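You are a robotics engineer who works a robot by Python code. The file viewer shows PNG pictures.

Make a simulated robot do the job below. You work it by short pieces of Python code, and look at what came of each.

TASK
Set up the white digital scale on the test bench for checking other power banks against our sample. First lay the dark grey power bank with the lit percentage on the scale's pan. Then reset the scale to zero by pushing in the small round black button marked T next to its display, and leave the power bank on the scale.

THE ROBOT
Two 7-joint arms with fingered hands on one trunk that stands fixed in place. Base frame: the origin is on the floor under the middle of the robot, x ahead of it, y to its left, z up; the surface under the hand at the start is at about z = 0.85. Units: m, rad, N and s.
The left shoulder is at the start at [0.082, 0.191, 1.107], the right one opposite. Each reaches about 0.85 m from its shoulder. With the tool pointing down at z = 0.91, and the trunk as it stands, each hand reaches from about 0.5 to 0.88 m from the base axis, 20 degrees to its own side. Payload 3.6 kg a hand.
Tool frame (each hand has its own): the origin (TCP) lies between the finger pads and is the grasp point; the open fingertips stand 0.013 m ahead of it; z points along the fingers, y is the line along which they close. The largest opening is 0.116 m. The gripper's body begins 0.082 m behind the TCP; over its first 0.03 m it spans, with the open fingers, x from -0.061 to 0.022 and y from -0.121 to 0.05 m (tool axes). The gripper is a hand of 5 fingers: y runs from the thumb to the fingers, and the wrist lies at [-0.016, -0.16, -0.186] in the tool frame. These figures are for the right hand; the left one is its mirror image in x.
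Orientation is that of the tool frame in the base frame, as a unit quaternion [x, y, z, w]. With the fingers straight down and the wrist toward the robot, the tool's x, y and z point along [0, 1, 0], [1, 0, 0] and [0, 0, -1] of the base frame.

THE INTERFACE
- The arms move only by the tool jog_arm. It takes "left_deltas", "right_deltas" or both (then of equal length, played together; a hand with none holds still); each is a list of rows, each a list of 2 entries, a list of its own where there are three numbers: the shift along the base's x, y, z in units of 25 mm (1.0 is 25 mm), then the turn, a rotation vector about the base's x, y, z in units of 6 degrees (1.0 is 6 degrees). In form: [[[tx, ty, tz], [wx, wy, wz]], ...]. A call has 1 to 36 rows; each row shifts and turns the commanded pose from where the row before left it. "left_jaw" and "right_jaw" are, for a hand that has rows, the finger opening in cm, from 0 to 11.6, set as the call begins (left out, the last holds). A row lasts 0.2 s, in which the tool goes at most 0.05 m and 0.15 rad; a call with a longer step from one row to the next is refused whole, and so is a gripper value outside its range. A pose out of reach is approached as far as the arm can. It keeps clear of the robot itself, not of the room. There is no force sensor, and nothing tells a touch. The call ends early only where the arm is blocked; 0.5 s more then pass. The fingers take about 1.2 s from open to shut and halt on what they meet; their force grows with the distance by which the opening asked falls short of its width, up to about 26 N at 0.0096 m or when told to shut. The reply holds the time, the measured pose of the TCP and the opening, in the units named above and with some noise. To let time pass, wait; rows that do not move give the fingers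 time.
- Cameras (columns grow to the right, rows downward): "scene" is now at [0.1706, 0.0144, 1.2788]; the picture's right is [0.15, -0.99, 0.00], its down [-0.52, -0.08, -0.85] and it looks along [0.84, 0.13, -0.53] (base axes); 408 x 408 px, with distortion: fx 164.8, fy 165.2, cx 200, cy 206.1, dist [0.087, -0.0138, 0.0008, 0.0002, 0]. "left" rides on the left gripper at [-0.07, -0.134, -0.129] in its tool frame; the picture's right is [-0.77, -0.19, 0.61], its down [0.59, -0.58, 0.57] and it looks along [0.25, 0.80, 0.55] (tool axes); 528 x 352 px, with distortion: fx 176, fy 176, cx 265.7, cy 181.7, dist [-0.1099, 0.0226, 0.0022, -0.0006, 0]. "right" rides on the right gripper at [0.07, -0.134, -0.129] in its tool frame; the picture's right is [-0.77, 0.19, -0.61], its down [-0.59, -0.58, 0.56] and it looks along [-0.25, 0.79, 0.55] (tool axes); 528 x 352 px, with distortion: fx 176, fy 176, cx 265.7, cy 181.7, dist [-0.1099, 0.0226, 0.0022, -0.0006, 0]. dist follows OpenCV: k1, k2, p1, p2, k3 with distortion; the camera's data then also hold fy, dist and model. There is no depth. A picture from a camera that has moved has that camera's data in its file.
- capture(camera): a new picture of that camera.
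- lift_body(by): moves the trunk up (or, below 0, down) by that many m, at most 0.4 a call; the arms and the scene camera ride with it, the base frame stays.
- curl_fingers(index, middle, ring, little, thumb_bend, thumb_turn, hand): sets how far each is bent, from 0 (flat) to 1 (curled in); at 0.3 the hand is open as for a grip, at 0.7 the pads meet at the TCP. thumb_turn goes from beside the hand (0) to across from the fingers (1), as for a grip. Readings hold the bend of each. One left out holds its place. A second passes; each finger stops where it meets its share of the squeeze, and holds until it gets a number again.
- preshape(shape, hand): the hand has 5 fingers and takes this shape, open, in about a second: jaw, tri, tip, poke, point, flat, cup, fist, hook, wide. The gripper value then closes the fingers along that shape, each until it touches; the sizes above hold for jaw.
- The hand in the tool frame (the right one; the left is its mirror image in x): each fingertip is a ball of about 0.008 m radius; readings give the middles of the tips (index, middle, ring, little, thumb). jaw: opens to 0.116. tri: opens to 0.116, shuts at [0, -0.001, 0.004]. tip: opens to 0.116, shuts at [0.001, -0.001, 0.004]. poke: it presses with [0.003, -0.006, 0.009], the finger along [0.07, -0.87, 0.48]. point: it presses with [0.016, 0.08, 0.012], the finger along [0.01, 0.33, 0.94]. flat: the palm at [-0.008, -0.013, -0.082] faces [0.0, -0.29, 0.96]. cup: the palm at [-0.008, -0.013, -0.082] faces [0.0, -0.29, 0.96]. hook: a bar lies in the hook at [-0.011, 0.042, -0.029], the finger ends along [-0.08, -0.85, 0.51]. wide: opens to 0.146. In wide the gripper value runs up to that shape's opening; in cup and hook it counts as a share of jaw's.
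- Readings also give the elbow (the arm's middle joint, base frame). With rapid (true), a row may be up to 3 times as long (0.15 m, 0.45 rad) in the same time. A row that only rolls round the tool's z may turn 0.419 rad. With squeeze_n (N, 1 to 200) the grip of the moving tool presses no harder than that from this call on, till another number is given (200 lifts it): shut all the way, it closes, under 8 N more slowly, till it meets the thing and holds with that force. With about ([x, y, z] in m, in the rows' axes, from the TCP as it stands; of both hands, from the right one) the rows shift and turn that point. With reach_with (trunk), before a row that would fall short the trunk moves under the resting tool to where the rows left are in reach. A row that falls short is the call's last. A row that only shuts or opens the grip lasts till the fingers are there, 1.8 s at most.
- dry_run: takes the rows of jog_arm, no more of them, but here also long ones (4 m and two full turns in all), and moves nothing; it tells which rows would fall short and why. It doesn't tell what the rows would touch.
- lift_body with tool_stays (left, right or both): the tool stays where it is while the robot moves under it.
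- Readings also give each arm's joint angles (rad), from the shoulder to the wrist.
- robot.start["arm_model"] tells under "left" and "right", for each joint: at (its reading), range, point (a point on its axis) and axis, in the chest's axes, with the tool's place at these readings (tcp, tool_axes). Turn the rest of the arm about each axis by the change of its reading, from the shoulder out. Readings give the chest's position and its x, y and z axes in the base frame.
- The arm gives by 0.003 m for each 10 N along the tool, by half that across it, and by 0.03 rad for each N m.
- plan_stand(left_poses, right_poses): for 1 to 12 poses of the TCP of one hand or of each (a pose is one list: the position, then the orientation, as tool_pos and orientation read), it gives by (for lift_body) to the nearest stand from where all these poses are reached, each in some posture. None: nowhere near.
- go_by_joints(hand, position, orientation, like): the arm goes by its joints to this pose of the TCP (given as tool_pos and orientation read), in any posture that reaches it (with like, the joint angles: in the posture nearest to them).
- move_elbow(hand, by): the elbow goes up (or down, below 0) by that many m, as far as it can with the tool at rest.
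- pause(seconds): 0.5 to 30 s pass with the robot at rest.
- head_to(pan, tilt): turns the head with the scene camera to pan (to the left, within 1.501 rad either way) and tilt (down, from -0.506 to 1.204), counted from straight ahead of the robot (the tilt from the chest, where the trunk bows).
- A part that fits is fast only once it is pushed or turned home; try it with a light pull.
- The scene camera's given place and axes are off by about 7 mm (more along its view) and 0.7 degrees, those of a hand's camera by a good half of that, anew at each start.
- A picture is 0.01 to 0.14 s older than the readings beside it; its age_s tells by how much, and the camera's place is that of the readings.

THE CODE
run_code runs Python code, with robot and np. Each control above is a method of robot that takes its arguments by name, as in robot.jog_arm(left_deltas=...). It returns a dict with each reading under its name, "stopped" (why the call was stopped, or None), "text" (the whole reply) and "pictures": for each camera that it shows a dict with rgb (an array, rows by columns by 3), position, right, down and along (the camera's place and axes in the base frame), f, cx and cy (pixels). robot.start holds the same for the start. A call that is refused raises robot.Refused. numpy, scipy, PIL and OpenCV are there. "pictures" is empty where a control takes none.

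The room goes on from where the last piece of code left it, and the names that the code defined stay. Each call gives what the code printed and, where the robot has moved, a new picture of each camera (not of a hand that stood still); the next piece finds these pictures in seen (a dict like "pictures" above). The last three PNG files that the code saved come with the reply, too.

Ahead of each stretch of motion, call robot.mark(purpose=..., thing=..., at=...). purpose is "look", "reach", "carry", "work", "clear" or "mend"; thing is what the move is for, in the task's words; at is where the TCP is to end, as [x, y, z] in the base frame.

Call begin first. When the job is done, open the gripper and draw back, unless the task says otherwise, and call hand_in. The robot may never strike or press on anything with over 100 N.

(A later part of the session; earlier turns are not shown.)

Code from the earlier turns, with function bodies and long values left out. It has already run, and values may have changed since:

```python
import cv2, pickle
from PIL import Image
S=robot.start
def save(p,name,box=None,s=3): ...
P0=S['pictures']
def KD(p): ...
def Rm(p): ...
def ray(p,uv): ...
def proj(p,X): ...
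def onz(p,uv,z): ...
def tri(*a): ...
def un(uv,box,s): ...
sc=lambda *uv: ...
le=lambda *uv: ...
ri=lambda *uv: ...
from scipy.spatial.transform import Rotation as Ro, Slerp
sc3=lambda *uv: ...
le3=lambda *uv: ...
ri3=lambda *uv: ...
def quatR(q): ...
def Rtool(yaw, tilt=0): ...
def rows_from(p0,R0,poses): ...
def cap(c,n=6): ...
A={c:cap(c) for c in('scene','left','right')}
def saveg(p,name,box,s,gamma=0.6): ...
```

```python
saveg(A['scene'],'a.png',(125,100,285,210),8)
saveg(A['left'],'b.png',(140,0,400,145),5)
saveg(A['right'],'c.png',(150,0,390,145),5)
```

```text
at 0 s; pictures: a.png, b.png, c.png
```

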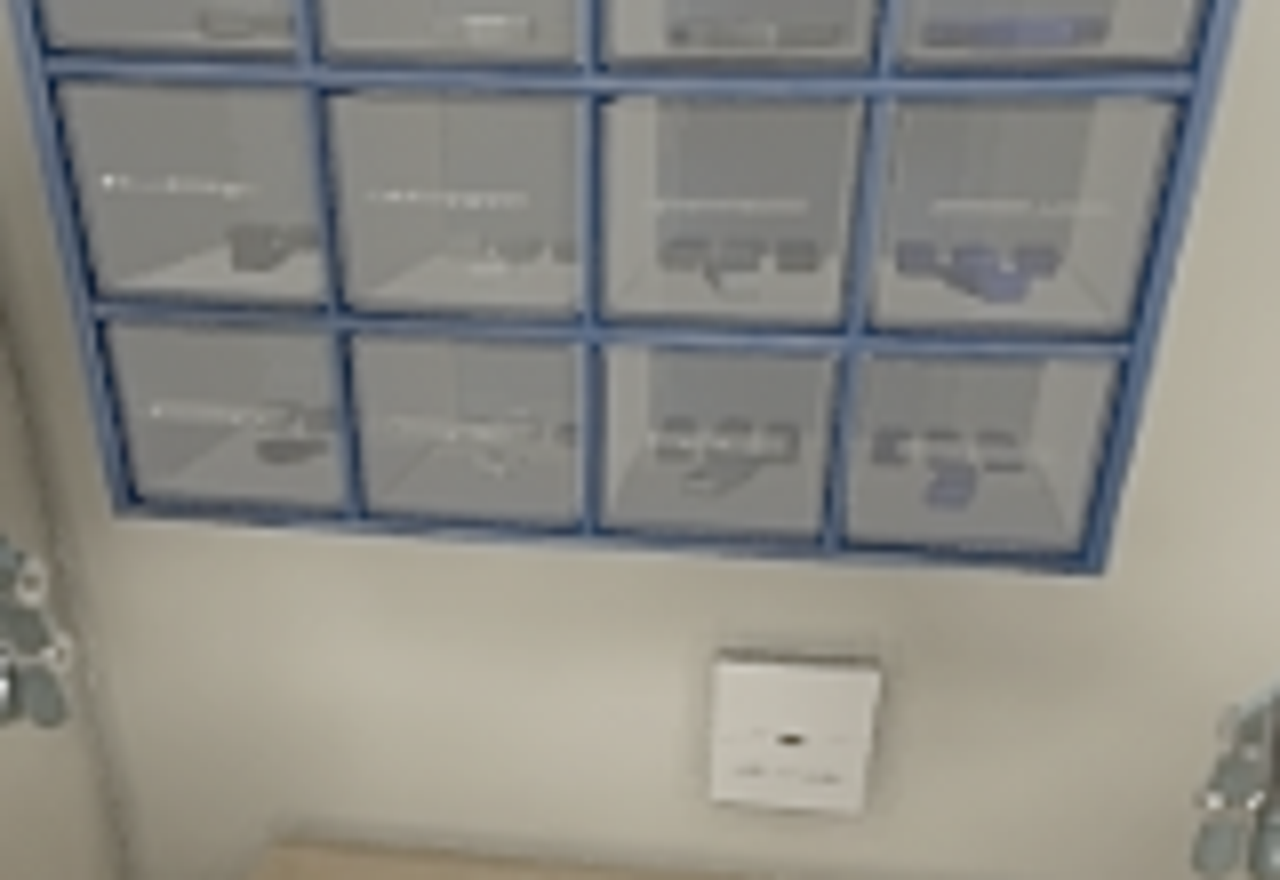

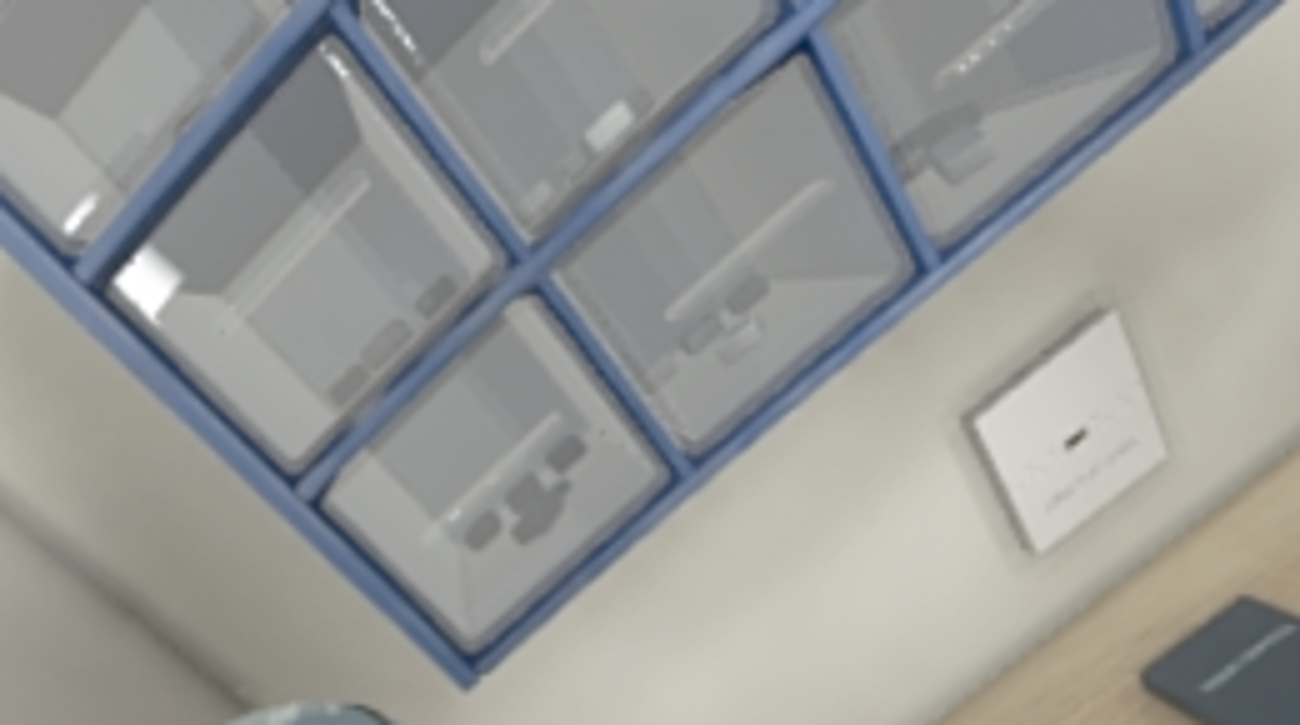

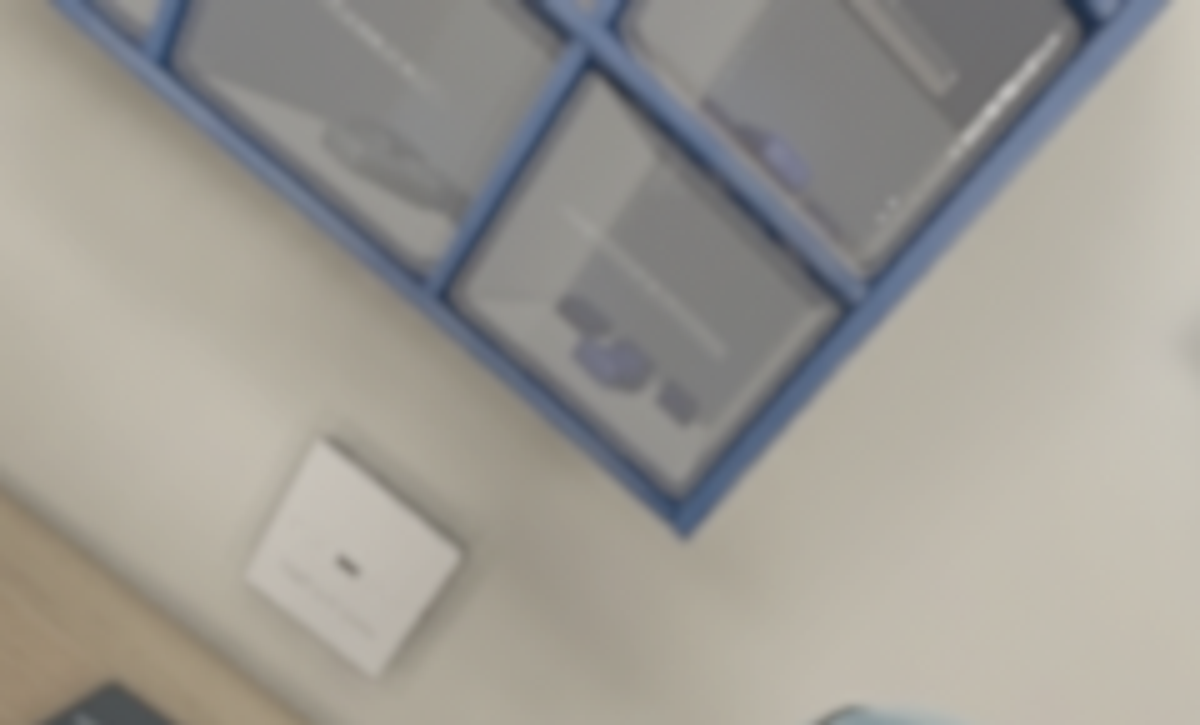

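```python
from scipy.optimize import least_squares
def U(c,box,s): return lambda *uv:(c,un(uv,box,s))
s1=U('s0',(125,100),8); l1=U('l0',(140,0),5); r1=U('r0',(150,0),5)
s2=U('s0',(195,205),18); l2=U('l0',(360,105),13); r2=U('r0',(118,125),13)
s3=U('s0',(110,170),5); l3=U('l0',(270,70),4.5); r3=U('r0',(0,40),4)
V={'s0':('scene',A['scene']),'l0':('left',A['left']),'r0':('right',A['right'])}
F={
'cabBL':[s1(115,519),l1(468,691)],
'cabBR':[s1(1105,577),r1(685,542)],
'cabb1':[s1(354,524),l1(692,478)],
'cabb2':[s1(590,541),l1(936,273),r1(152,68)],
'cabb3':[s1(831,556),l1(1197,55),r1(430,300)],
'cab11':[s1(338,322),l1(525,270)],
'cab12':[s1(591,332),l1(806,24)],
'cab13':[s1(853,343),r1(588,33)],
'sock':[s1(790,739),l1(1075,439),r1(347,565)],
'sockBL':[s1(709,802),l1(1038,555),r1(244,577)],
'sockBR':[s1(864,814),l1(1169,455),r1(376,681)],
'sockTL':[s1(716,659),l1(972,421),r1(320,436)],
'sockTR':[s1(881,670),l1(1115,311),r1(463,555)],
'pct':[s2(358,517),l2(674,494),r2(485,513)],
'txt':[s2(385,330),l2(386,346),r2(735,328)],
'port':[s2(340,655),l2(868,620),r2(322,666)],
'pbFR':[s2(538,252),l2(372,178),r2(997,352)],
'pbFL':[s2(252,224),l2(103,385),r2(712,140)],
'pbNLb':[s2(182,668),l2(690,780),r2(120,565)],
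'pbNRb':[s2(505,706),l2(1055,520),r2(495,822)],
'T':[s3(305,443),l3(650,714)],
'logo':[s3(304,264),l3(280,512),r3(368,245)],
'corner':[s3(250,177),l3(60,485),r3(455,118)],
'knot':[s3(331,208),l3(198,439),r3(517,224)],
'tFL':[s3(660,236),l3(649,108),r3(885,502)],
'tNL':[s3(668,335),l3(890,160),r3(788,622)],
'd1':[s3(182,416),l3(422,817)],'d2':[s3(272,425),l3(565,730)],'d3':[s3(266,455),l3(608,780)],'d4':[s3(167,445),l3(460,872)],
}
cams=['scene','left','right']
def corr(p,c6):
    R=Rm(p); u,_,vt=np.linalg.svd(R); R=u@vt
    q=dict(p); q['position']=np.array(p['position'])+R@c6[:3]
    R2=R@Ro.from_rotvec(c6[3:]).as_matrix()
    q['right'],q['down'],q['along']=R2.T
    return q
def BA(F,extra=None,px=0.4,verbose=True):
    names=list(F)
    X0=np.array([tri(*[(V[v][1],uv) for v,uv in F[n]])[0] for n in names])
    sig=np.array([[.004,.004,.006,.007,.007,.007],[.0025,.0025,.0035,.004,.004,.004],[.0025,.0025,.0035,.004,.004,.004]])
    def res(x):
        C=x[:18].reshape(3,6);X=x[18:].reshape(-1,3);r=[(C/sig).ravel()]
        W={v:corr(p,C[cams.index(c)]) for v,(c,p) in V.items()}
        for i,n in enumerate(names):
            for v,uv in F[n]: r.append((proj(W[v],X[i])[0]-uv)/px)
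        if extra: r.append(extra(dict(zip(names,X)),C))
        return np.concatenate(r)
    o=least_squares(res,np.r_[np.zeros(18),X0.ravel()],loss='soft_l1',f_scale=1.5,x_scale=0.003)
    C=o.x[:18].reshape(3,6);X=dict(zip(names,o.x[18:].reshape(-1,3)))
    sd=np.sqrt(np.diag(np.linalg.inv(o.jac.T@o.jac)))[18:].reshape(-1,3)
    W={v:corr(p,C[cams.index(c)]) for v,(c,p) in V.items()}
    if verbose:
        print(C.round(4))
        for i,n in enumerate(names): print(n,X[n].round(4),sd[i].round(4),[float(np.linalg.norm(proj(W[v],X[n])[0]-uv).round(1)) for v,uv in F[n]])
    return C,X,W
def same(X,ns,ax,s): 
    v=np.array([X[n][ax] for n in ns]); return (v-v.mean())/s
def extra(X,C):
    return np.r_[same(X,[n for n in X if n.startswith('cab')],0,.002),same(X,['cabBL','cabBR'],2,.001),same(X,['cabb1','cabb2','cabb3'],2,.001),same(X,['d1','d2','d3','d4','logo'],2,.001),same(X,['corner','knot'],2,.001),same(X,['pct','txt'],2,.0005)]
C,X,W=BA(F,extra)
```

```text
[[-0.0041  0.0028 -0.0103 -0.0023  0.0025 -0.0103]
 [ 0.0009 -0.0016 -0.0001 -0.0006 -0.0011  0.0034]
 [-0.0003 -0.0009  0.0015  0.0012  0.0001  0.0004]]
cabBL [0.6771 0.3018 1.0984] [0.0053 0.0038 0.0027] [0.5, 0.2]
cabBR [ 0.6779 -0.1005  1.0987] [0.0052 0.003  0.0026] [0.3, 0.2]
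cabb1 [0.6772 0.1982 1.1025] [0.0051 0.0026 0.0026] [0.2, 0.1]
cabb2 [0.6775 0.1002 1.1026] [0.0048 0.0021 0.0025] [0.3, 0.1, 0.2]
cabb3 [0.6777 0.0022 1.1028] [0.0048 0.0022 0.0025] [0.5, 0.1, 0.1]
cab11 [0.6796 0.2004 1.18  ] [0.0053 0.0026 0.0022] [0.7, 0.3]
cab12 [0.6794 0.1005 1.1784] [0.005  0.0021 0.0022] [0.8, 0.2]
cab13 [0.6785 0.0036 1.1795] [0.0051 0.0022 0.0022] [0.3, 0.1]
sock [0.8191 0.0107 0.9476] [0.0073 0.0024 0.0044] [0.1, 0.1, 0.1]
sockBL [0.8201 0.0533 0.9038] [0.0074 0.0023 0.005 ] [0.2, 0.2, 0.1]
sockBR [ 0.8197 -0.0342  0.9035] [0.0075 0.0028 0.005 ] [0.2, 0.1, 0.2]
sockTL [0.8213 0.054  0.9912] [0.0072 0.0023 0.0038] [0.1, 0.1, 0.1]
sockTR [ 0.8217 -0.0335  0.99  ] [0.0073 0.0027 0.0039] [0.2, 0.3, 0.2]
pct [0.6364 0.0306 0.864 ] [0.0046 0.0022 0.0051] [0.1, 0.0, 0.1]
txt [0.7009 0.0301 0.864 ] [0.0055 0.0022 0.0051] [0.2, 0.0, 0.1]
port [0.6021 0.03   0.8571] [0.0042 0.0021 0.0052] [0.4, 0.2, 0.1]
pbFR [ 0.742  -0.0023  0.8606] [0.0063 0.0025 0.0055] [0.5, 0.3, 0.3]
pbFL [0.7408 0.0627 0.8612] [0.0062 0.0023 0.0054] [0.3, 0.1, 0.1]
pbNLb [0.6023 0.0623 0.849 ] [0.0042 0.0021 0.0053] [0.2, 0.1, 0.1]
pbNRb [ 0.6012 -0.0018  0.851 ] [0.0042 0.0023 0.0053] [0.1, 0.1, 0.0]
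T [0.4936 0.1561 0.8702] [0.0032 0.0023 0.0054] [0.1, 0.1]
logo [0.6703 0.2118 0.8676] [0.0051 0.0029 0.0051] [0.2, 0.1, 0.0]
corner [0.8284 0.318  0.8481] [0.0079 0.0046 0.0059] [1.0, 0.2, 0.4]
knot [0.7795 0.2212 0.8477] [0.007  0.0033 0.0059] [0.2, 0.0, 0.2]
tFL [ 0.7322 -0.0736  0.8841] [0.0061 0.003  0.0052] [0.4, 0.0, 0.2]
tNL [ 0.6145 -0.0718  0.8856] [0.0044 0.0028 0.0049] [0.6, 0.2, 0.1]
d1 [0.5049 0.2405 0.8677] [0.0033 0.003  0.0051] [0.1, 0.0]
d2 [0.505  0.1808 0.868 ] [0.0032 0.0025 0.0051] [0.4, 0.1]
d3 [0.4837 0.1807 0.8672] [0.0031 0.0025 0.0052] [1.0, 0.3]
d4 [0.482  0.2401 0.8677] [0.003  0.003  0.0051] [0.1, 0.1]
at 0 s; pictures: none, as the robot has not moved
```

```python
AM=S['arm_model']
def fk(h,q,rd=S):
    m=AM[h];R=np.eye(3);t=np.zeros(3);pts=[];axs=[]
    for i in range(7):
        a=np.array(m['axis'][i]);a=a/np.linalg.norm(a);p=np.array(m['point'][i])
        pts.append(R@p+t);axs.append(R@a)
        Ri=Ro.from_rotvec(a*(q[i]-m['at'][i])).as_matrix()
        t=t+R@(p-Ri@p);R=R@Ri
    tcp=R@np.array(m['tcp'])+t;T=R@np.array(m['tool_axes']).T
    Cx=np.array(rd['chest axes']).T;c=np.array(rd['chest position'])
    return np.array(pts)@Cx.T+c,np.array(axs)@Cx.T,Cx@tcp+c,Cx@T
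im=cv2.resize(A['scene']['rgb'],None,fx=3,fy=3,interpolation=cv2.INTER_CUBIC)
def dot(im,uv,s,col,r=3,box=(0,0)): cv2.circle(im,(int(round((uv[0]-box[0]+.5)*s-.5)),int(round((uv[1]-box[1]+.5)*s-.5))),r,col,-1)
for h in('left','right'):
    pts,axs,tcp,T=fk(h,S[h+'_joint angles']);print(h,pts.round(3),axs.round(2),tcp)
    for i in(5,6):
        dot(im,proj(W['s0'],pts[i])[0],3,(255,0,0),5)
    v=pts[5]-W['s0']['position'];v/=np.linalg.norm(v);e1=np.cross(v,[0,0,1]);e1/=np.linalg.norm(e1);e2=np.cross(v,e1)
    for a in np.linspace(0,2*np.pi,60): dot(im,proj(W['s0'],pts[5]+0.05*(e1*np.cos(a)+e2*np.sin(a)))[0],3,(0,255,0),2)
    for k in np.linspace(-.06,.06,13): dot(im,proj(W['s0'],pts[5]+k*axs[5])[0],3,(255,255,0),2)
    Rt=quatR(S[h+'_orientation'])
    for f in S[h+'_fingertips']: dot(im,proj(W['s0'],np.array(S[h+'_tool_pos'])+Rt.apply(f))[0],3,(255,0,255),3)
    dot(im,proj(W['s0'],A[h]['position'])[0],3,(0,255,255),3)
Image.fromarray(im[250:800]).save('a.png')
```

```text
left [[0.07  0.125 1.104]
 [0.084 0.191 1.107]
 [0.12  0.273 1.079]
 [0.224 0.462 1.034]
 [0.281 0.428 1.105]
 [0.355 0.315 1.247]
 [0.396 0.315 1.21 ]] [[-0.05 -0.96 -0.29]
 [ 0.84 -0.2   0.51]
 [-0.38 -0.87  0.3 ]
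 [ 0.57 -0.48 -0.67]
 [-0.38  0.58 -0.72]
 [-0.39 -0.81 -0.44]
 [-0.74  0.    0.67]] [0.51511283 0.29900347 1.06087479]
right [[ 0.07  -0.124  1.104]
 [ 0.09  -0.189  1.112]
 [ 0.151 -0.257  1.094]
 [ 0.313 -0.403  1.067]
 [ 0.349 -0.33   1.12 ]
 [ 0.365 -0.163  1.22 ]
 [ 0.406 -0.163  1.183]] [[ 0.05 -0.96  0.29]
 [-0.54 -0.27 -0.8 ]
 [ 0.65 -0.73 -0.19]
 [-0.28 -0.47  0.84]
 [ 0.08  0.86  0.51]
 [ 0.6  -0.45  0.66]
 [ 0.74  0.   -0.67]] [ 0.52480534 -0.14641449  1.03331245]
at 0 s; pictures: a.png
```

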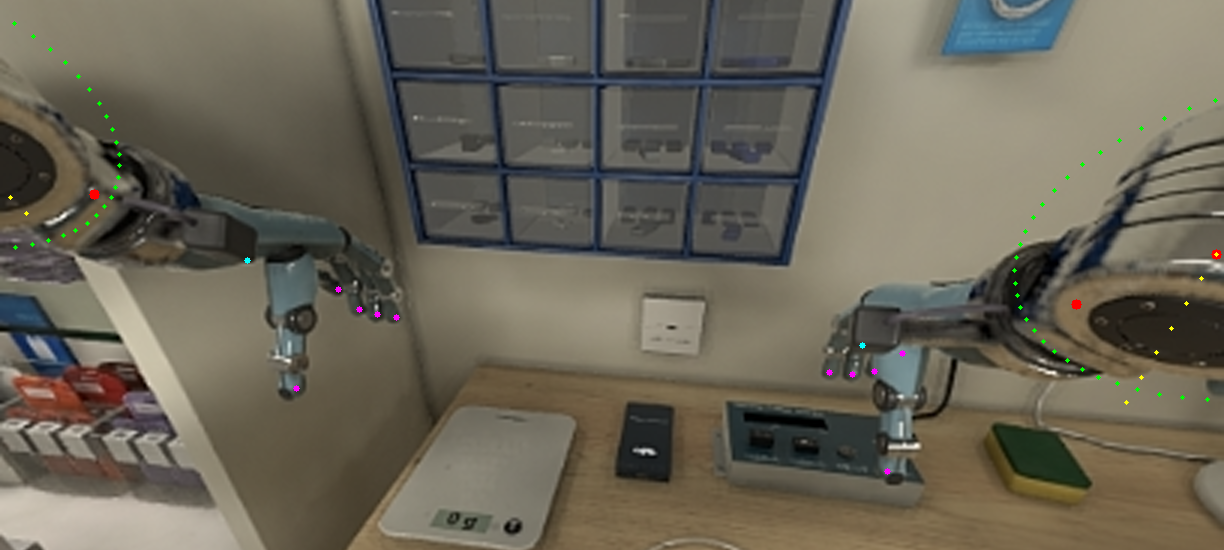

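```python
def meanread(L,h):
    pos=np.mean([l[h+'_tool_pos'] for l in L],0)
    R=Ro.from_quat([l[h+'_orientation'] for l in L]).mean()
    ft=np.mean([l[h+'_fingertips'] for l in L],0)
    return pos,R,ft
LL=A['scene']['read']+A['left']['read']+A['right']['read']
def overlay(p,box,s,balls,name=None,gamma=.6,pts=()):
    a=(255*(p['rgb']/255.)**gamma).astype(np.uint8)
    im=Image.fromarray(a).crop(box); im=np.array(im.resize((int(im.width*s),int(im.height*s)),Image.BICUBIC))
    for c,r,col in balls:
        v=c-p['position'];v=v/np.linalg.norm(v);e1=np.cross(v,[0,0,1]);e1/=np.linalg.norm(e1);e2=np.cross(v,e1)
        for a in np.linspace(0,2*np.pi,24): dot(im,proj(p,c+r*(e1*np.cos(a)+e2*np.sin(a)))[0],s,col,1,box)
    for c,col in pts: dot(im,proj(p,c)[0],s,col,2,box)
    if name: Image.fromarray(im).save(name)
    return im
tips={}
for h in('left','right'):
    pos,R,ft=meanread(LL,h);tips[h]=pos+R.apply(ft);print(h,pos.round(4),R.as_quat().round(4),ft.round(4), R.inv().apply(A[h]['position']-pos).round(4))
a=overlay(A['scene'],(85,155,145,225),10,[(t,.008,(255,0,0)) for t in tips['left']])
b=overlay(A['scene'],(265,180,325,250),10,[(t,.008,(255,0,0)) for t in tips['right']])
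Image.fromarray(np.hstack([a,b])).save('a.png')
a=overlay(A['left'],(215,140,305,300),6,[(t,.008,(255,0,0)) for t in tips['left']])
b=overlay(A['right'],(225,140,315,300),6,[(t,.008,(255,0,0)) for t in tips['right']])
Image.fromarray(np.hstack([a,b])).save('b.png')
```

```text
Traceback (most recent call last):
  File "code9", line 19, in <module>
    pos,R,ft=meanread(LL,h);tips[h]=pos+R.apply(ft);print(h,pos.round(4),R.as_quat().round(4),ft.round(4), R.inv().apply(A[h]['position']-pos).round(4))
             ~~~~~~~~^^^^^^
  File "code9", line 3, in meanread
    pos=np.mean([l[h+'_tool_pos'] for l in L],0)
                 ~^^^^^^^^^^^^^^^
KeyError: 'left_tool_pos'
at 0 s; pictures: none, as the robot has not moved
```

```python
print(LL[0].keys(), LL[0]['text'])
tips={}
for h in('left','right'):
    pos,R,ft=meanread([S],h);tips[h]=pos+R.apply(ft);print(h,pos.round(4),R.as_quat().round(4),ft.round(4), R.inv().apply(A[h]['position']-pos).round(4))
a=overlay(A['scene'],(85,155,145,225),10,[(t,.008,(255,0,0)) for t in tips['left']])
b=overlay(A['scene'],(265,180,325,250),10,[(t,.008,(255,0,0)) for t in tips['right']])
Image.fromarray(np.hstack([a,b])).save('a.png')
a=overlay(A['left'],(215,140,305,300),6,[(t,.008,(255,0,0)) for t in tips['left']])
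b=overlay(A['right'],(225,140,315,300),6,[(t,.008,(255,0,0)) for t in tips['right']])
Image.fromarray(np.hstack([a,b])).save('b.png')
```

```text
dict_keys(['stopped', 'text', 'taken', 'pictures']) taken
left [0.5138 0.2974 1.0609] [0.7071 0.7071 0.     0.    ] [[-0.0095  0.0665  0.0057]
 [ 0.0101  0.0663  0.0045]
 [ 0.0277  0.0659 -0.0004]
 [ 0.0434  0.0653 -0.0206]
 [ 0.0004 -0.067   0.0034]] [-0.0675 -0.1347 -0.1279]
right [ 0.5233 -0.1473  1.0339] [ 0.7071  0.7071 -0.001   0.    ] [[ 0.0092  0.0665  0.0048]
 [-0.0108  0.0657  0.0048]
 [-0.0281  0.0664  0.0002]
 [-0.0444  0.0659 -0.0206]
 [ 0.001  -0.0668  0.004 ]] [ 0.07   -0.1332 -0.1287]
at 0 s; pictures: a.png, b.png
```

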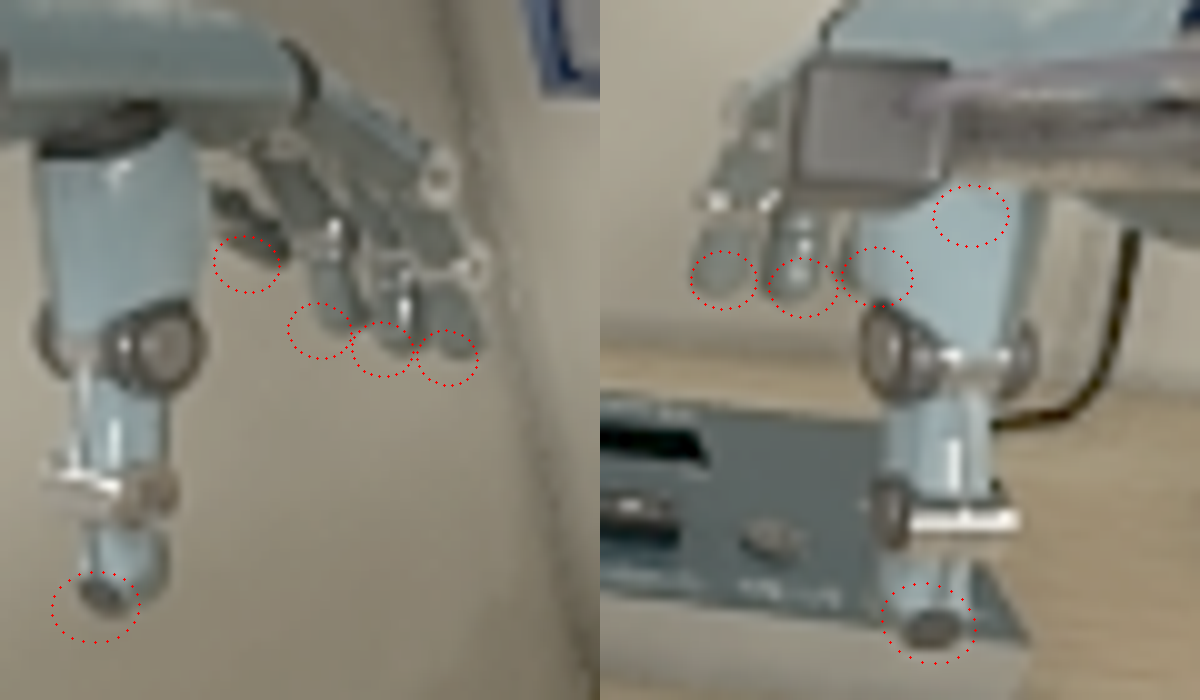

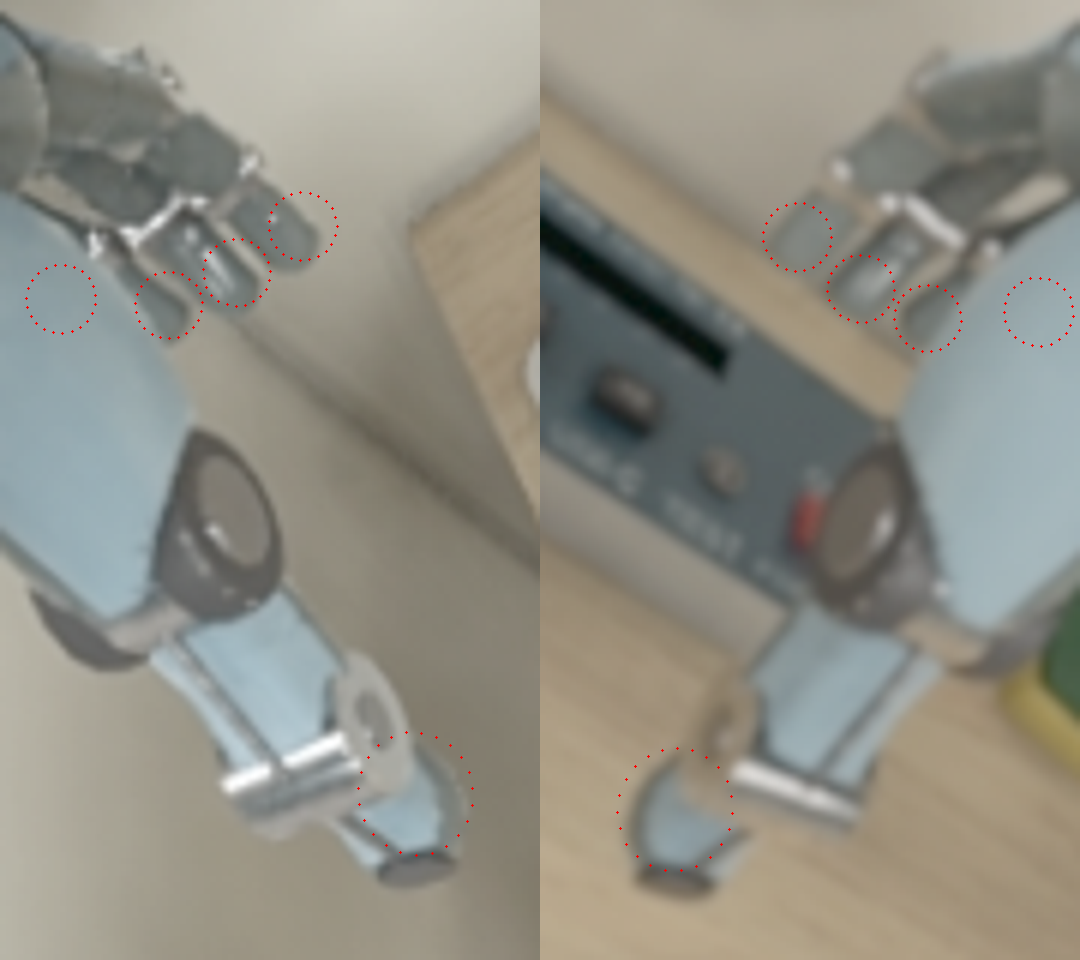

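```python
def Rg(yaw,lean,tilt=0):
    return Rtool(yaw)*Ro.from_rotvec([0,-lean,0])*Ro.from_rotvec([tilt,0,0])
RG=Rg(np.pi/2,np.radians(15)); print(RG.as_matrix().round(3))
cmd={'p':np.array(S['right_tool_pos']),'R':Ro.from_quat([1,1,0,0])}
def ease(n,ramp=0.3):
    t=np.linspace(0,1,2001);v=np.minimum(1,np.minimum(t,1-t)/ramp);v=np.sin(v*np.pi/2)**1.0
    s=np.cumsum(v);s/=s[-1];return np.interp(np.arange(1,n+1)/n,t,s)
def bez(P,s):
    P=[np.array(p,float) for p in P]
    while len(P)>1: P=[(1-s)*a+s*b for a,b in zip(P[:-1],P[1:])]
    return P[0]
def path(ctrl,R1,n,ramp=.3):
    sl=Slerp([0,1],Ro.concatenate([cmd['R'],R1]))
    return [(bez([cmd['p']]+list(ctrl),s),sl(min(1,s))) for s in ease(n,ramp)]
def check(poses):
    rows=rows_from(cmd['p'],cmd['R'],poses)
    print('max step',max(np.linalg.norm(r[0]) for r in rows)*.025,max(np.linalg.norm(r[1]) for r in rows)*np.radians(6))
    d=[]
    for p,R in poses:
        w=p+R.apply([-0.016,-0.16,-0.186]);c=np.clip(w,[0.678,-0.101,1.098],[0.83,0.302,1.35]);d.append(np.linalg.norm(w-c))
    print('wrist-cabinet min',round(min(d),4));return rows
log=[]
def go(poses,**kw):
    rows=rows_from(cmd['p'],cmd['R'],poses)
    r=robot.jog_arm(right_deltas=rows,**kw);cmd['p'],cmd['R']=np.array(poses[-1][0]),poses[-1][1];log.append(r)
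    print(r['text']);print('stopped',r['stopped'],'err',(np.array(r['right_tool_pos'])-cmd['p']).round(4),(quatR(r['right_orientation'])*cmd['R'].inv()).as_rotvec().round(4));return r
pre=np.array([0.628,0.030,0.905])
poses=path([[0.55,0.0,0.99],pre],RG,15)
rows=check(poses)
print(robot.dry_run(right_deltas=rows+rows_from(pre,RG,[([0.669,0.03,0.866],RG),([0.62,0.05,0.91],RG),([0.60,0.21,0.91],RG),([0.60,0.21,0.885],RG)]))['text'])
print(pre+RG.apply([-0.016,-0.16,-0.186]))
```

```text
[[-0.966  0.     0.259]
 [ 0.     1.    -0.   ]
 [-0.259 -0.    -0.966]]
max step 0.02314559279033306 0.13537014610000064
wrist-cabinet min 0.0881
every row is in reach
right fingertips at the last pose, as now bent (base frame): [[0.592, 0.276, 0.878], [0.61, 0.276, 0.882], [0.627, 0.276, 0.892], [0.637, 0.276, 0.915], [0.601, 0.143, 0.881]]
[ 0.59531447 -0.13        1.08880331]
at 0 s; pictures: scene
```

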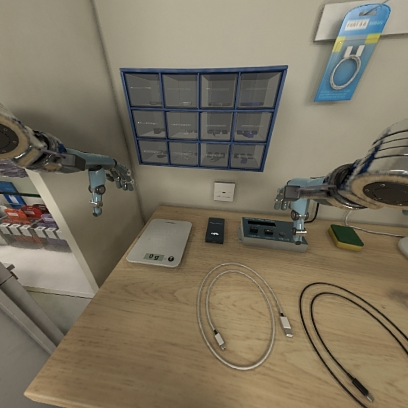

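```python
robot.mark(purpose="reach",thing="dark grey power bank",at=[0.669,0.030,0.866])
r=go(poses,right_jaw=9.0)
B={c:cap(c) for c in('scene','left','right')}
save(B['right'],'a.png',None,2.5)
save(B['scene'],'b.png',(120,120,340,290),5)
save(B['left'],'c.png',(270,0,528,300),3.5)
```

```text
time: 3.5
left_tool_pos: [0.5138, 0.2977, 1.0612]
left_orientation: [0.707, 0.707, 0.0, 0.0]
left_opening: 0.116
left_shape: jaw
left_bend: [0.3, 0.3, 0.3, 0.3, 0.3, 0.98]
left_fingertips: [[-0.0095, 0.0665, 0.0057], [0.0101, 0.0663, 0.0045], [0.0277, 0.0659, -0.0004], [0.0434, 0.0653, -0.0206], [0.0004, -0.067, 0.0034]]
left_joint angles: [0.726, 1.175, 0.229, 2.182, 1.098, -1.775, 0.63]
left_elbow: [0.2246, 0.4589, 1.0367]
right_tool_pos: [0.6269, 0.0309, 0.905]
right_orientation: [0.001, 0.992, 0.002, 0.128]
right_opening: 0.0907
right_shape: jaw
right_bend: [0.39, 0.39, 0.39, 0.39, 0.39, 0.99]
right_fingertips: [[0.0089, 0.0534, 0.0048], [-0.0095, 0.0526, 0.005], [-0.0283, 0.0528, 0.0006], [-0.0431, 0.0556, -0.0173], [-0.0007, -0.0537, 0.0038]]
right_joint angles: [1.232, 0.637, -0.674, 1.312, 1.621, -1.152, -1.005]
right_elbow: [0.369, -0.2926, 1.0202]
right joints allow a turn about the tool's z of: [2.793, -0.524]
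trunk travel left (down, up): [-0.3, 0.462]
chest position: [0.0503, 0.0007, 1.1075]
chest axes: [[0.9871, 0.0, -0.1603], [0.0, 1.0, -0.0003], [0.1603, 0.0003, 0.9871]]
head pan, tilt: [0.148, 0.559]
stopped None err [-0.0011  0.0009  0.    ] [ 0.0042  0.0052 -0.0015]
at 4 s; pictures: scene, right, a.png, b.png, c.png
```

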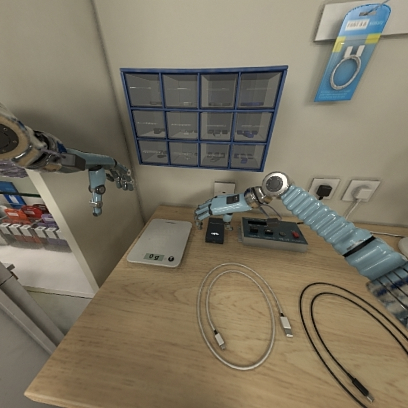

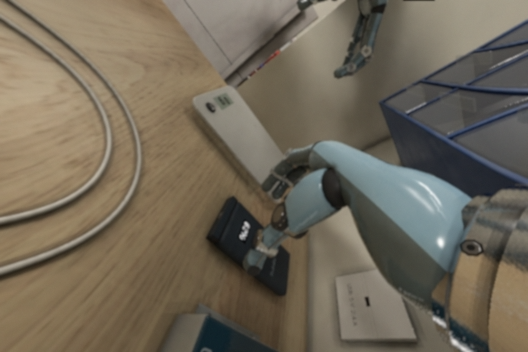

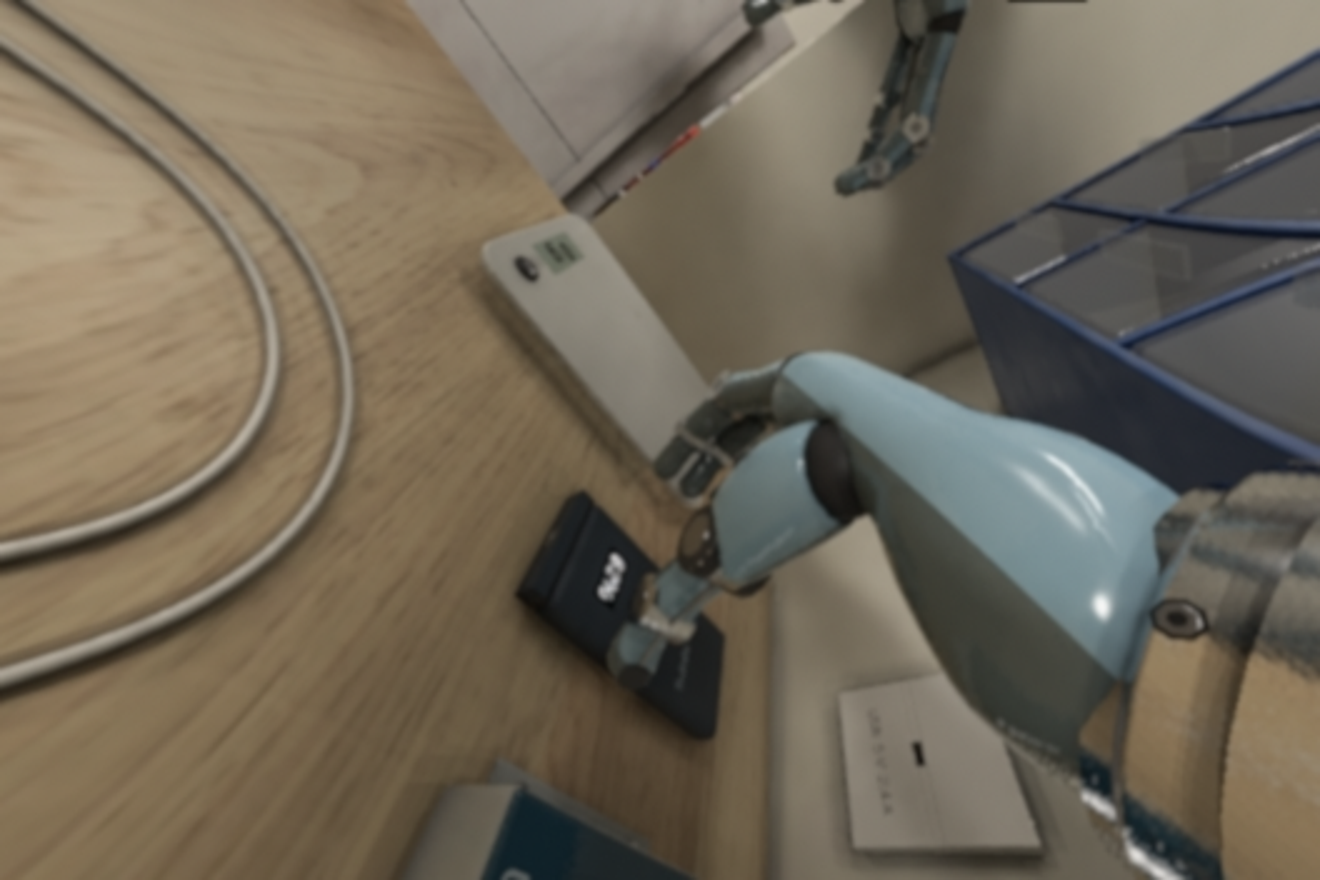

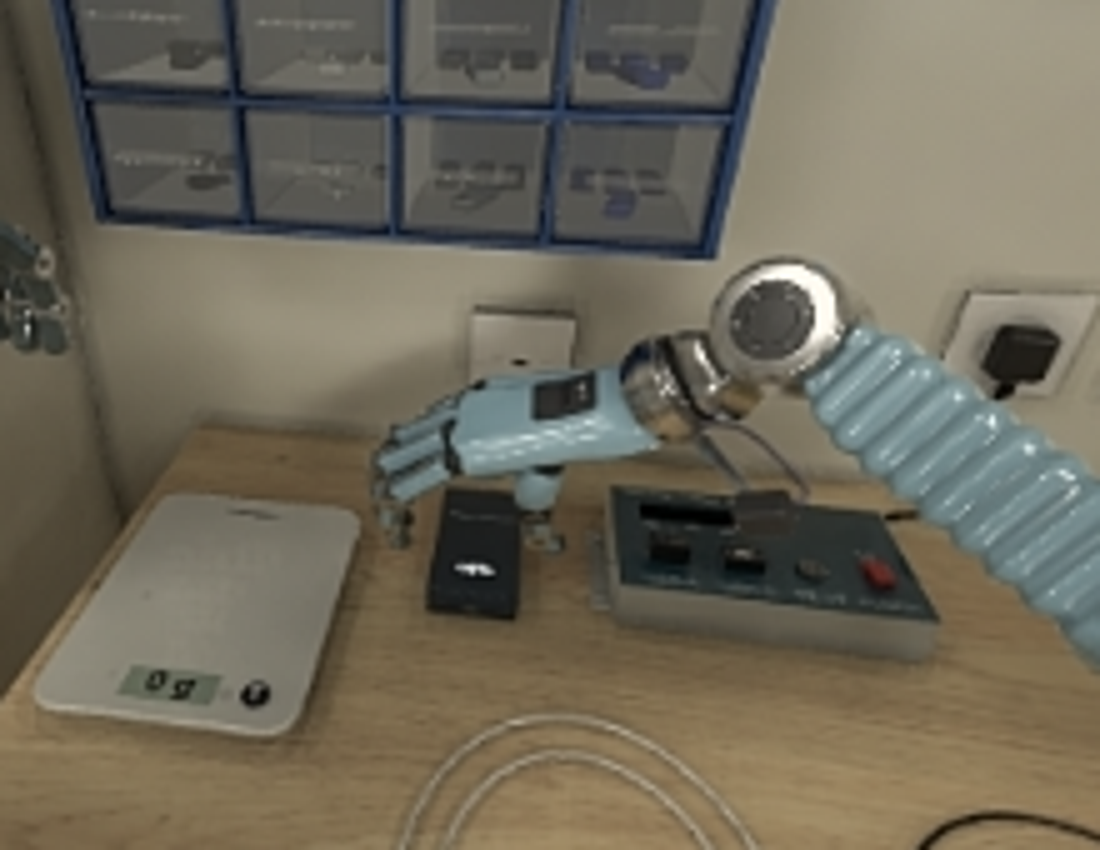

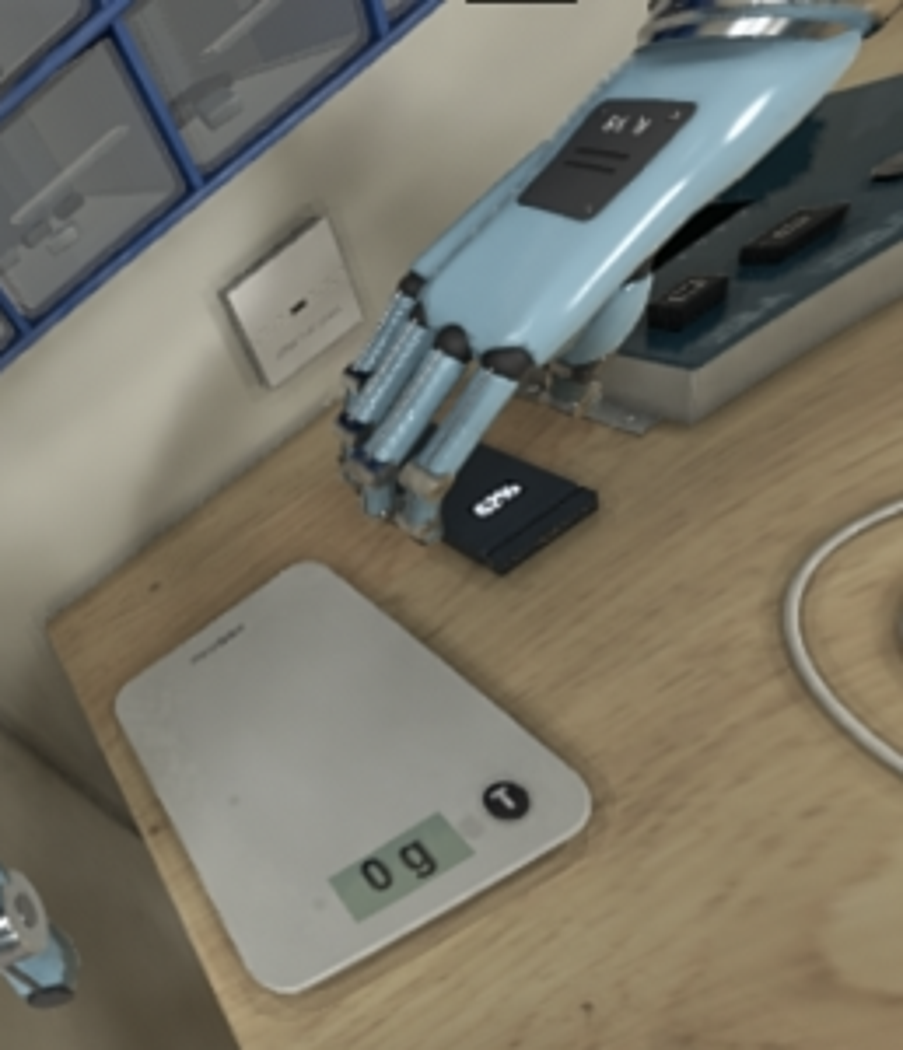

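```python
saveg(B['right'],'a.png',(195,185,305,305),9,0.5)
saveg(B['right'],'b.png',(180,75,290,195),9,0.7)
saveg(B['right'],'c.png',(320,80,470,352),4,0.7)
```

```text
at 4 s; pictures: a.png, b.png, c.png
```

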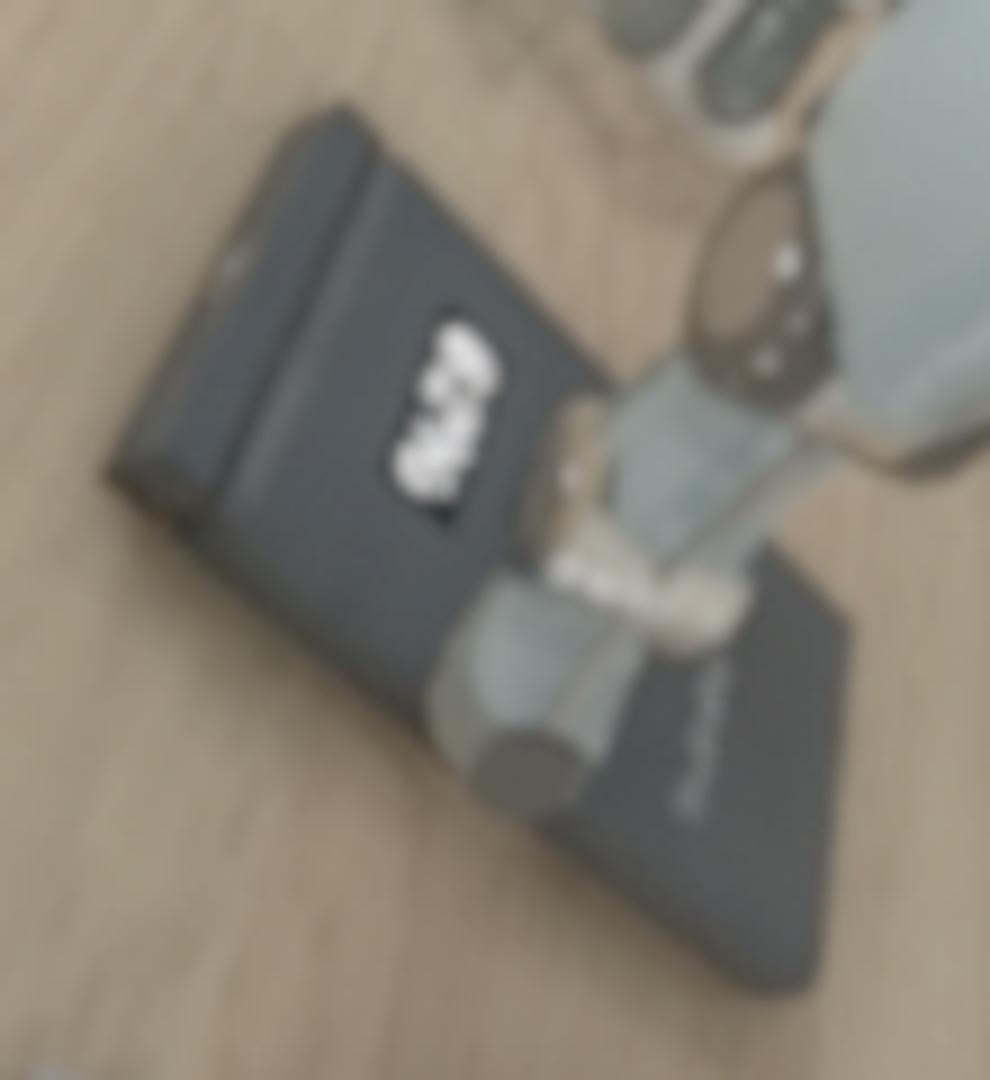

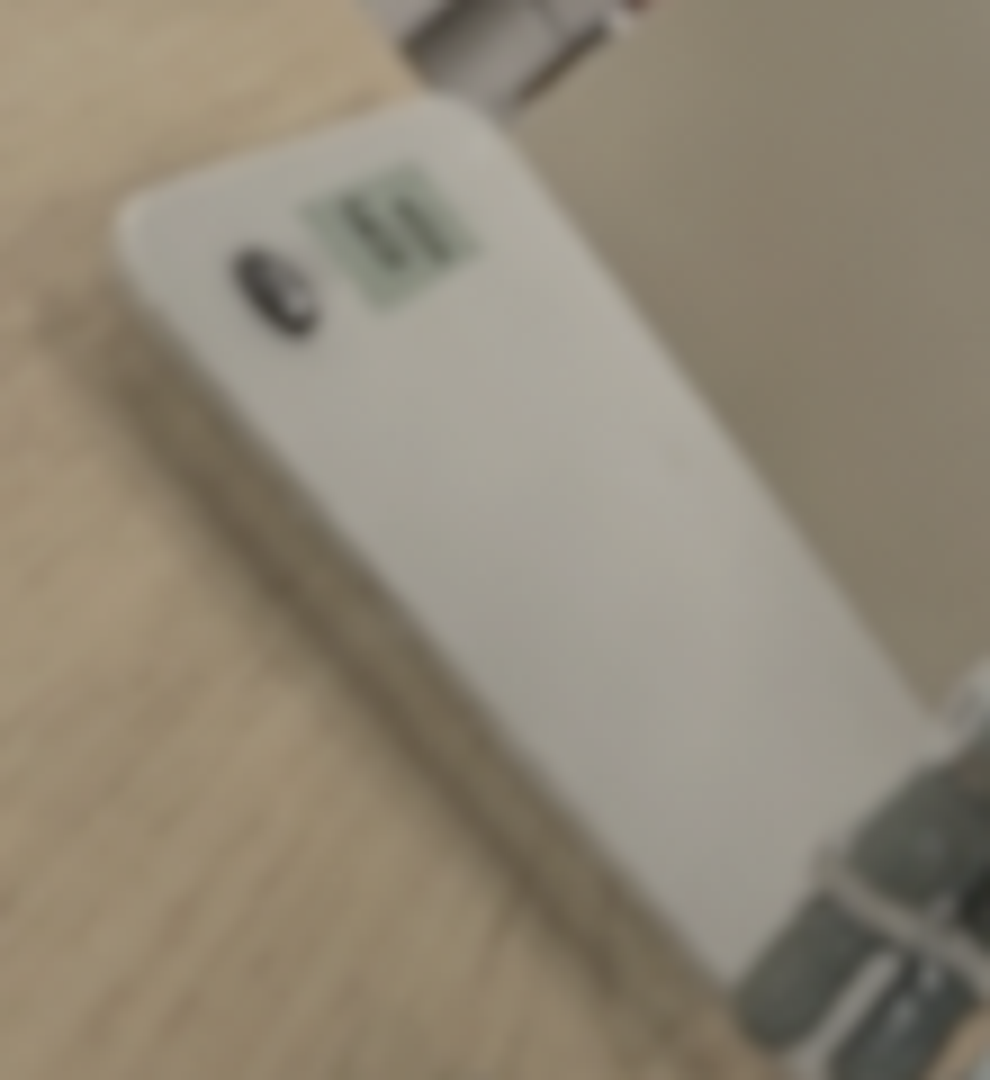

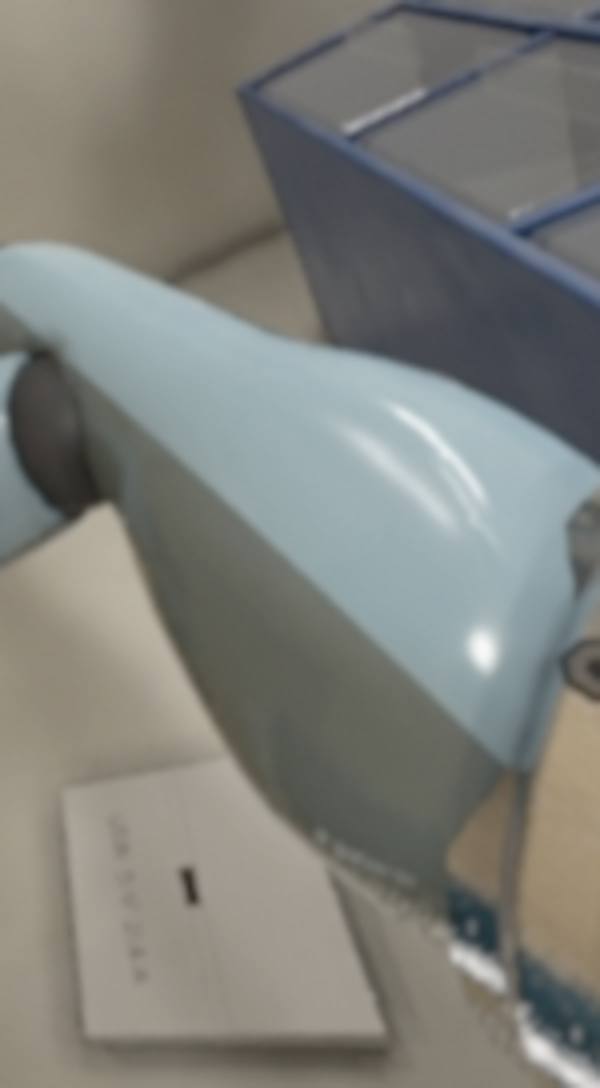

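```python
V['r1']=('right',B['right'])
ra=U('r1',(195,185),9);rb=U('r1',(180,75),9);rc=U('r1',(320,80),4);rd_=U('r1',(0,0),2.5)
add={'pct':ra(447,412),'port':ra(222,278),'pbNRb':ra(100,475),'pbNLb':ra(288,130),'pbFL':ra(853,622),
'T':rb(287,290),'d3':rb(295,205),'d4':rb(413,158),'d1':rb(486,243),'d2':rb(385,314),
'cabBL':rc(236,93),'cabb1':rc(345,142),'cabb2':rc(514,237),'sock':rc(189,886),'sockBL':rc(62,789),'sockBR':rc(85,1040),'sockTR':rc(389,1040),'tNL':rd_(447,785)}
for k,v in add.items(): 
    print(k,(proj(corr(B['right'],C[2]),X[k])[0]-v[1]).round(1)); F[k].append(v)
del F['tNL'][-1]
C,X,W=BA(F,extra)
```

```text
pct [-0.7 -0.2]
port [ 1.5 -1.1]
pbNRb [-0.5 -0.5]
pbNLb [-0.5  0.1]
pbFL [-0.7 -0.3]
T [-0.4 -1.5]
d3 [0.1 0.7]
d4 [ 0.1 -0.7]
d1 [-0.3 -0.2]
d2 [-1. -1.]
cabBL [-0.7  1.3]
cabb1 [-2.9  1.8]
cabb2 [-5.9  2.6]
sock [-1.5 -0.5]
sockBL [-1.4  0.4]
sockBR [-2.  -0.5]
sockTR [-4.2 -0.8]
tNL [27.4  1.5]
[[-0.0008  0.0024 -0.0056 -0.0015  0.001  -0.0092]
 [ 0.0039 -0.0054  0.0007  0.0013 -0.0015  0.0075]
 [ 0.0006 -0.0011  0.0034  0.0022 -0.0019  0.0018]]
cabBL [0.6741 0.2961 1.0993] [0.002  0.0023 0.0024] [0.3, 0.8, 0.7]
cabBR [ 0.6748 -0.1007  1.0994] [0.0025 0.0011 0.0024] [0.3, 0.2]
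cabb1 [0.6742 0.1936 1.1042] [0.0017 0.0016 0.0023] [0.3, 0.2, 0.3]
cabb2 [0.6741 0.0966 1.1044] [0.0016 0.0011 0.0023] [0.5, 0.9, 0.3, 1.1]
cabb3 [6.7500e-01 5.0000e-04 1.1036e+00] [0.0017 0.0008 0.0023] [0.5, 0.0, 0.1]
cab11 [0.6766 0.1957 1.1801] [0.0028 0.0017 0.0023] [0.7, 0.3]
cab12 [0.6765 0.0973 1.1783] [0.0024 0.0014 0.0023] [0.8, 0.2]
cab13 [0.6757 0.0016 1.1791] [0.0025 0.001  0.0023] [0.3, 0.1]
sock [0.8139 0.0095 0.9503] [0.0025 0.0012 0.0026] [0.2, 0.3, 0.1, 0.3]
sockBL [0.8137 0.0517 0.9082] [0.0026 0.0014 0.0028] [0.2, 0.3, 0.2, 0.2]
sockBR [ 0.8136 -0.0344  0.9079] [0.0026 0.0011 0.0028] [0.2, 0.1, 0.1, 0.1]
sockTL [0.816  0.0518 0.994 ] [0.0029 0.0013 0.0027] [0.1, 0.0, 0.1]
sockTR [ 0.8149 -0.0339  0.9934] [0.0024 0.0011 0.0025] [0.2, 0.4, 0.2, 0.1]
pct [0.6348 0.0291 0.8679] [0.0012 0.001  0.0028] [0.1, 0.0, 0.1, 0.1]
txt [0.6983 0.0286 0.868 ] [0.0017 0.0012 0.0028] [0.2, 0.0, 0.1]
port [0.6014 0.0281 0.8591] [0.001  0.001  0.0028] [0.7, 0.2, 0.6, 0.8]
pbFR [ 0.7384 -0.0033  0.8649] [0.0025 0.0013 0.0032] [0.5, 0.3, 0.3]
pbFL [0.7375 0.0607 0.865 ] [0.0019 0.0013 0.0029] [0.3, 0.3, 0.0, 0.2]
pbNLb [0.6014 0.0605 0.853 ] [0.001  0.0011 0.0028] [0.1, 0.1, 0.0, 0.1]
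pbNRb [ 0.6003 -0.0028  0.8549] [0.001  0.0009 0.0029] [0.2, 0.2, 0.1, 0.2]
T [0.4959 0.1529 0.8714] [0.0008 0.0016 0.0026] [0.2, 0.5, 0.5]
logo [0.6688 0.2084 0.871 ] [0.0016 0.0019 0.0027] [0.1, 0.4, 0.2]
corner [0.8232 0.3121 0.8538] [0.0032 0.0029 0.0031] [1.1, 0.4, 0.3]
knot [0.775  0.2167 0.8532] [0.0026 0.0022 0.003 ] [0.2, 0.1, 0.3]
tFL [ 0.7285 -0.0736  0.888 ] [0.0023 0.0012 0.0031] [0.4, 0.1, 0.2]
tNL [ 0.613  -0.072   0.8889] [0.0013 0.0009 0.003 ] [0.5, 0.1, 0.2]
d1 [0.5063 0.2367 0.8703] [0.001  0.002  0.0026] [0.1, 0.0, 0.1]
d2 [0.5071 0.1777 0.8703] [0.0009 0.0017 0.0026] [0.3, 0.6, 0.6]
d3 [0.4845 0.1775 0.8703] [0.0008 0.0017 0.0026] [1.1, 0.4, 0.3]
d4 [0.4839 0.2363 0.8695] [0.0009 0.0019 0.0026] [0.2, 0.1, 0.3]
at 4 s; pictures: none, as the robot has not moved
```

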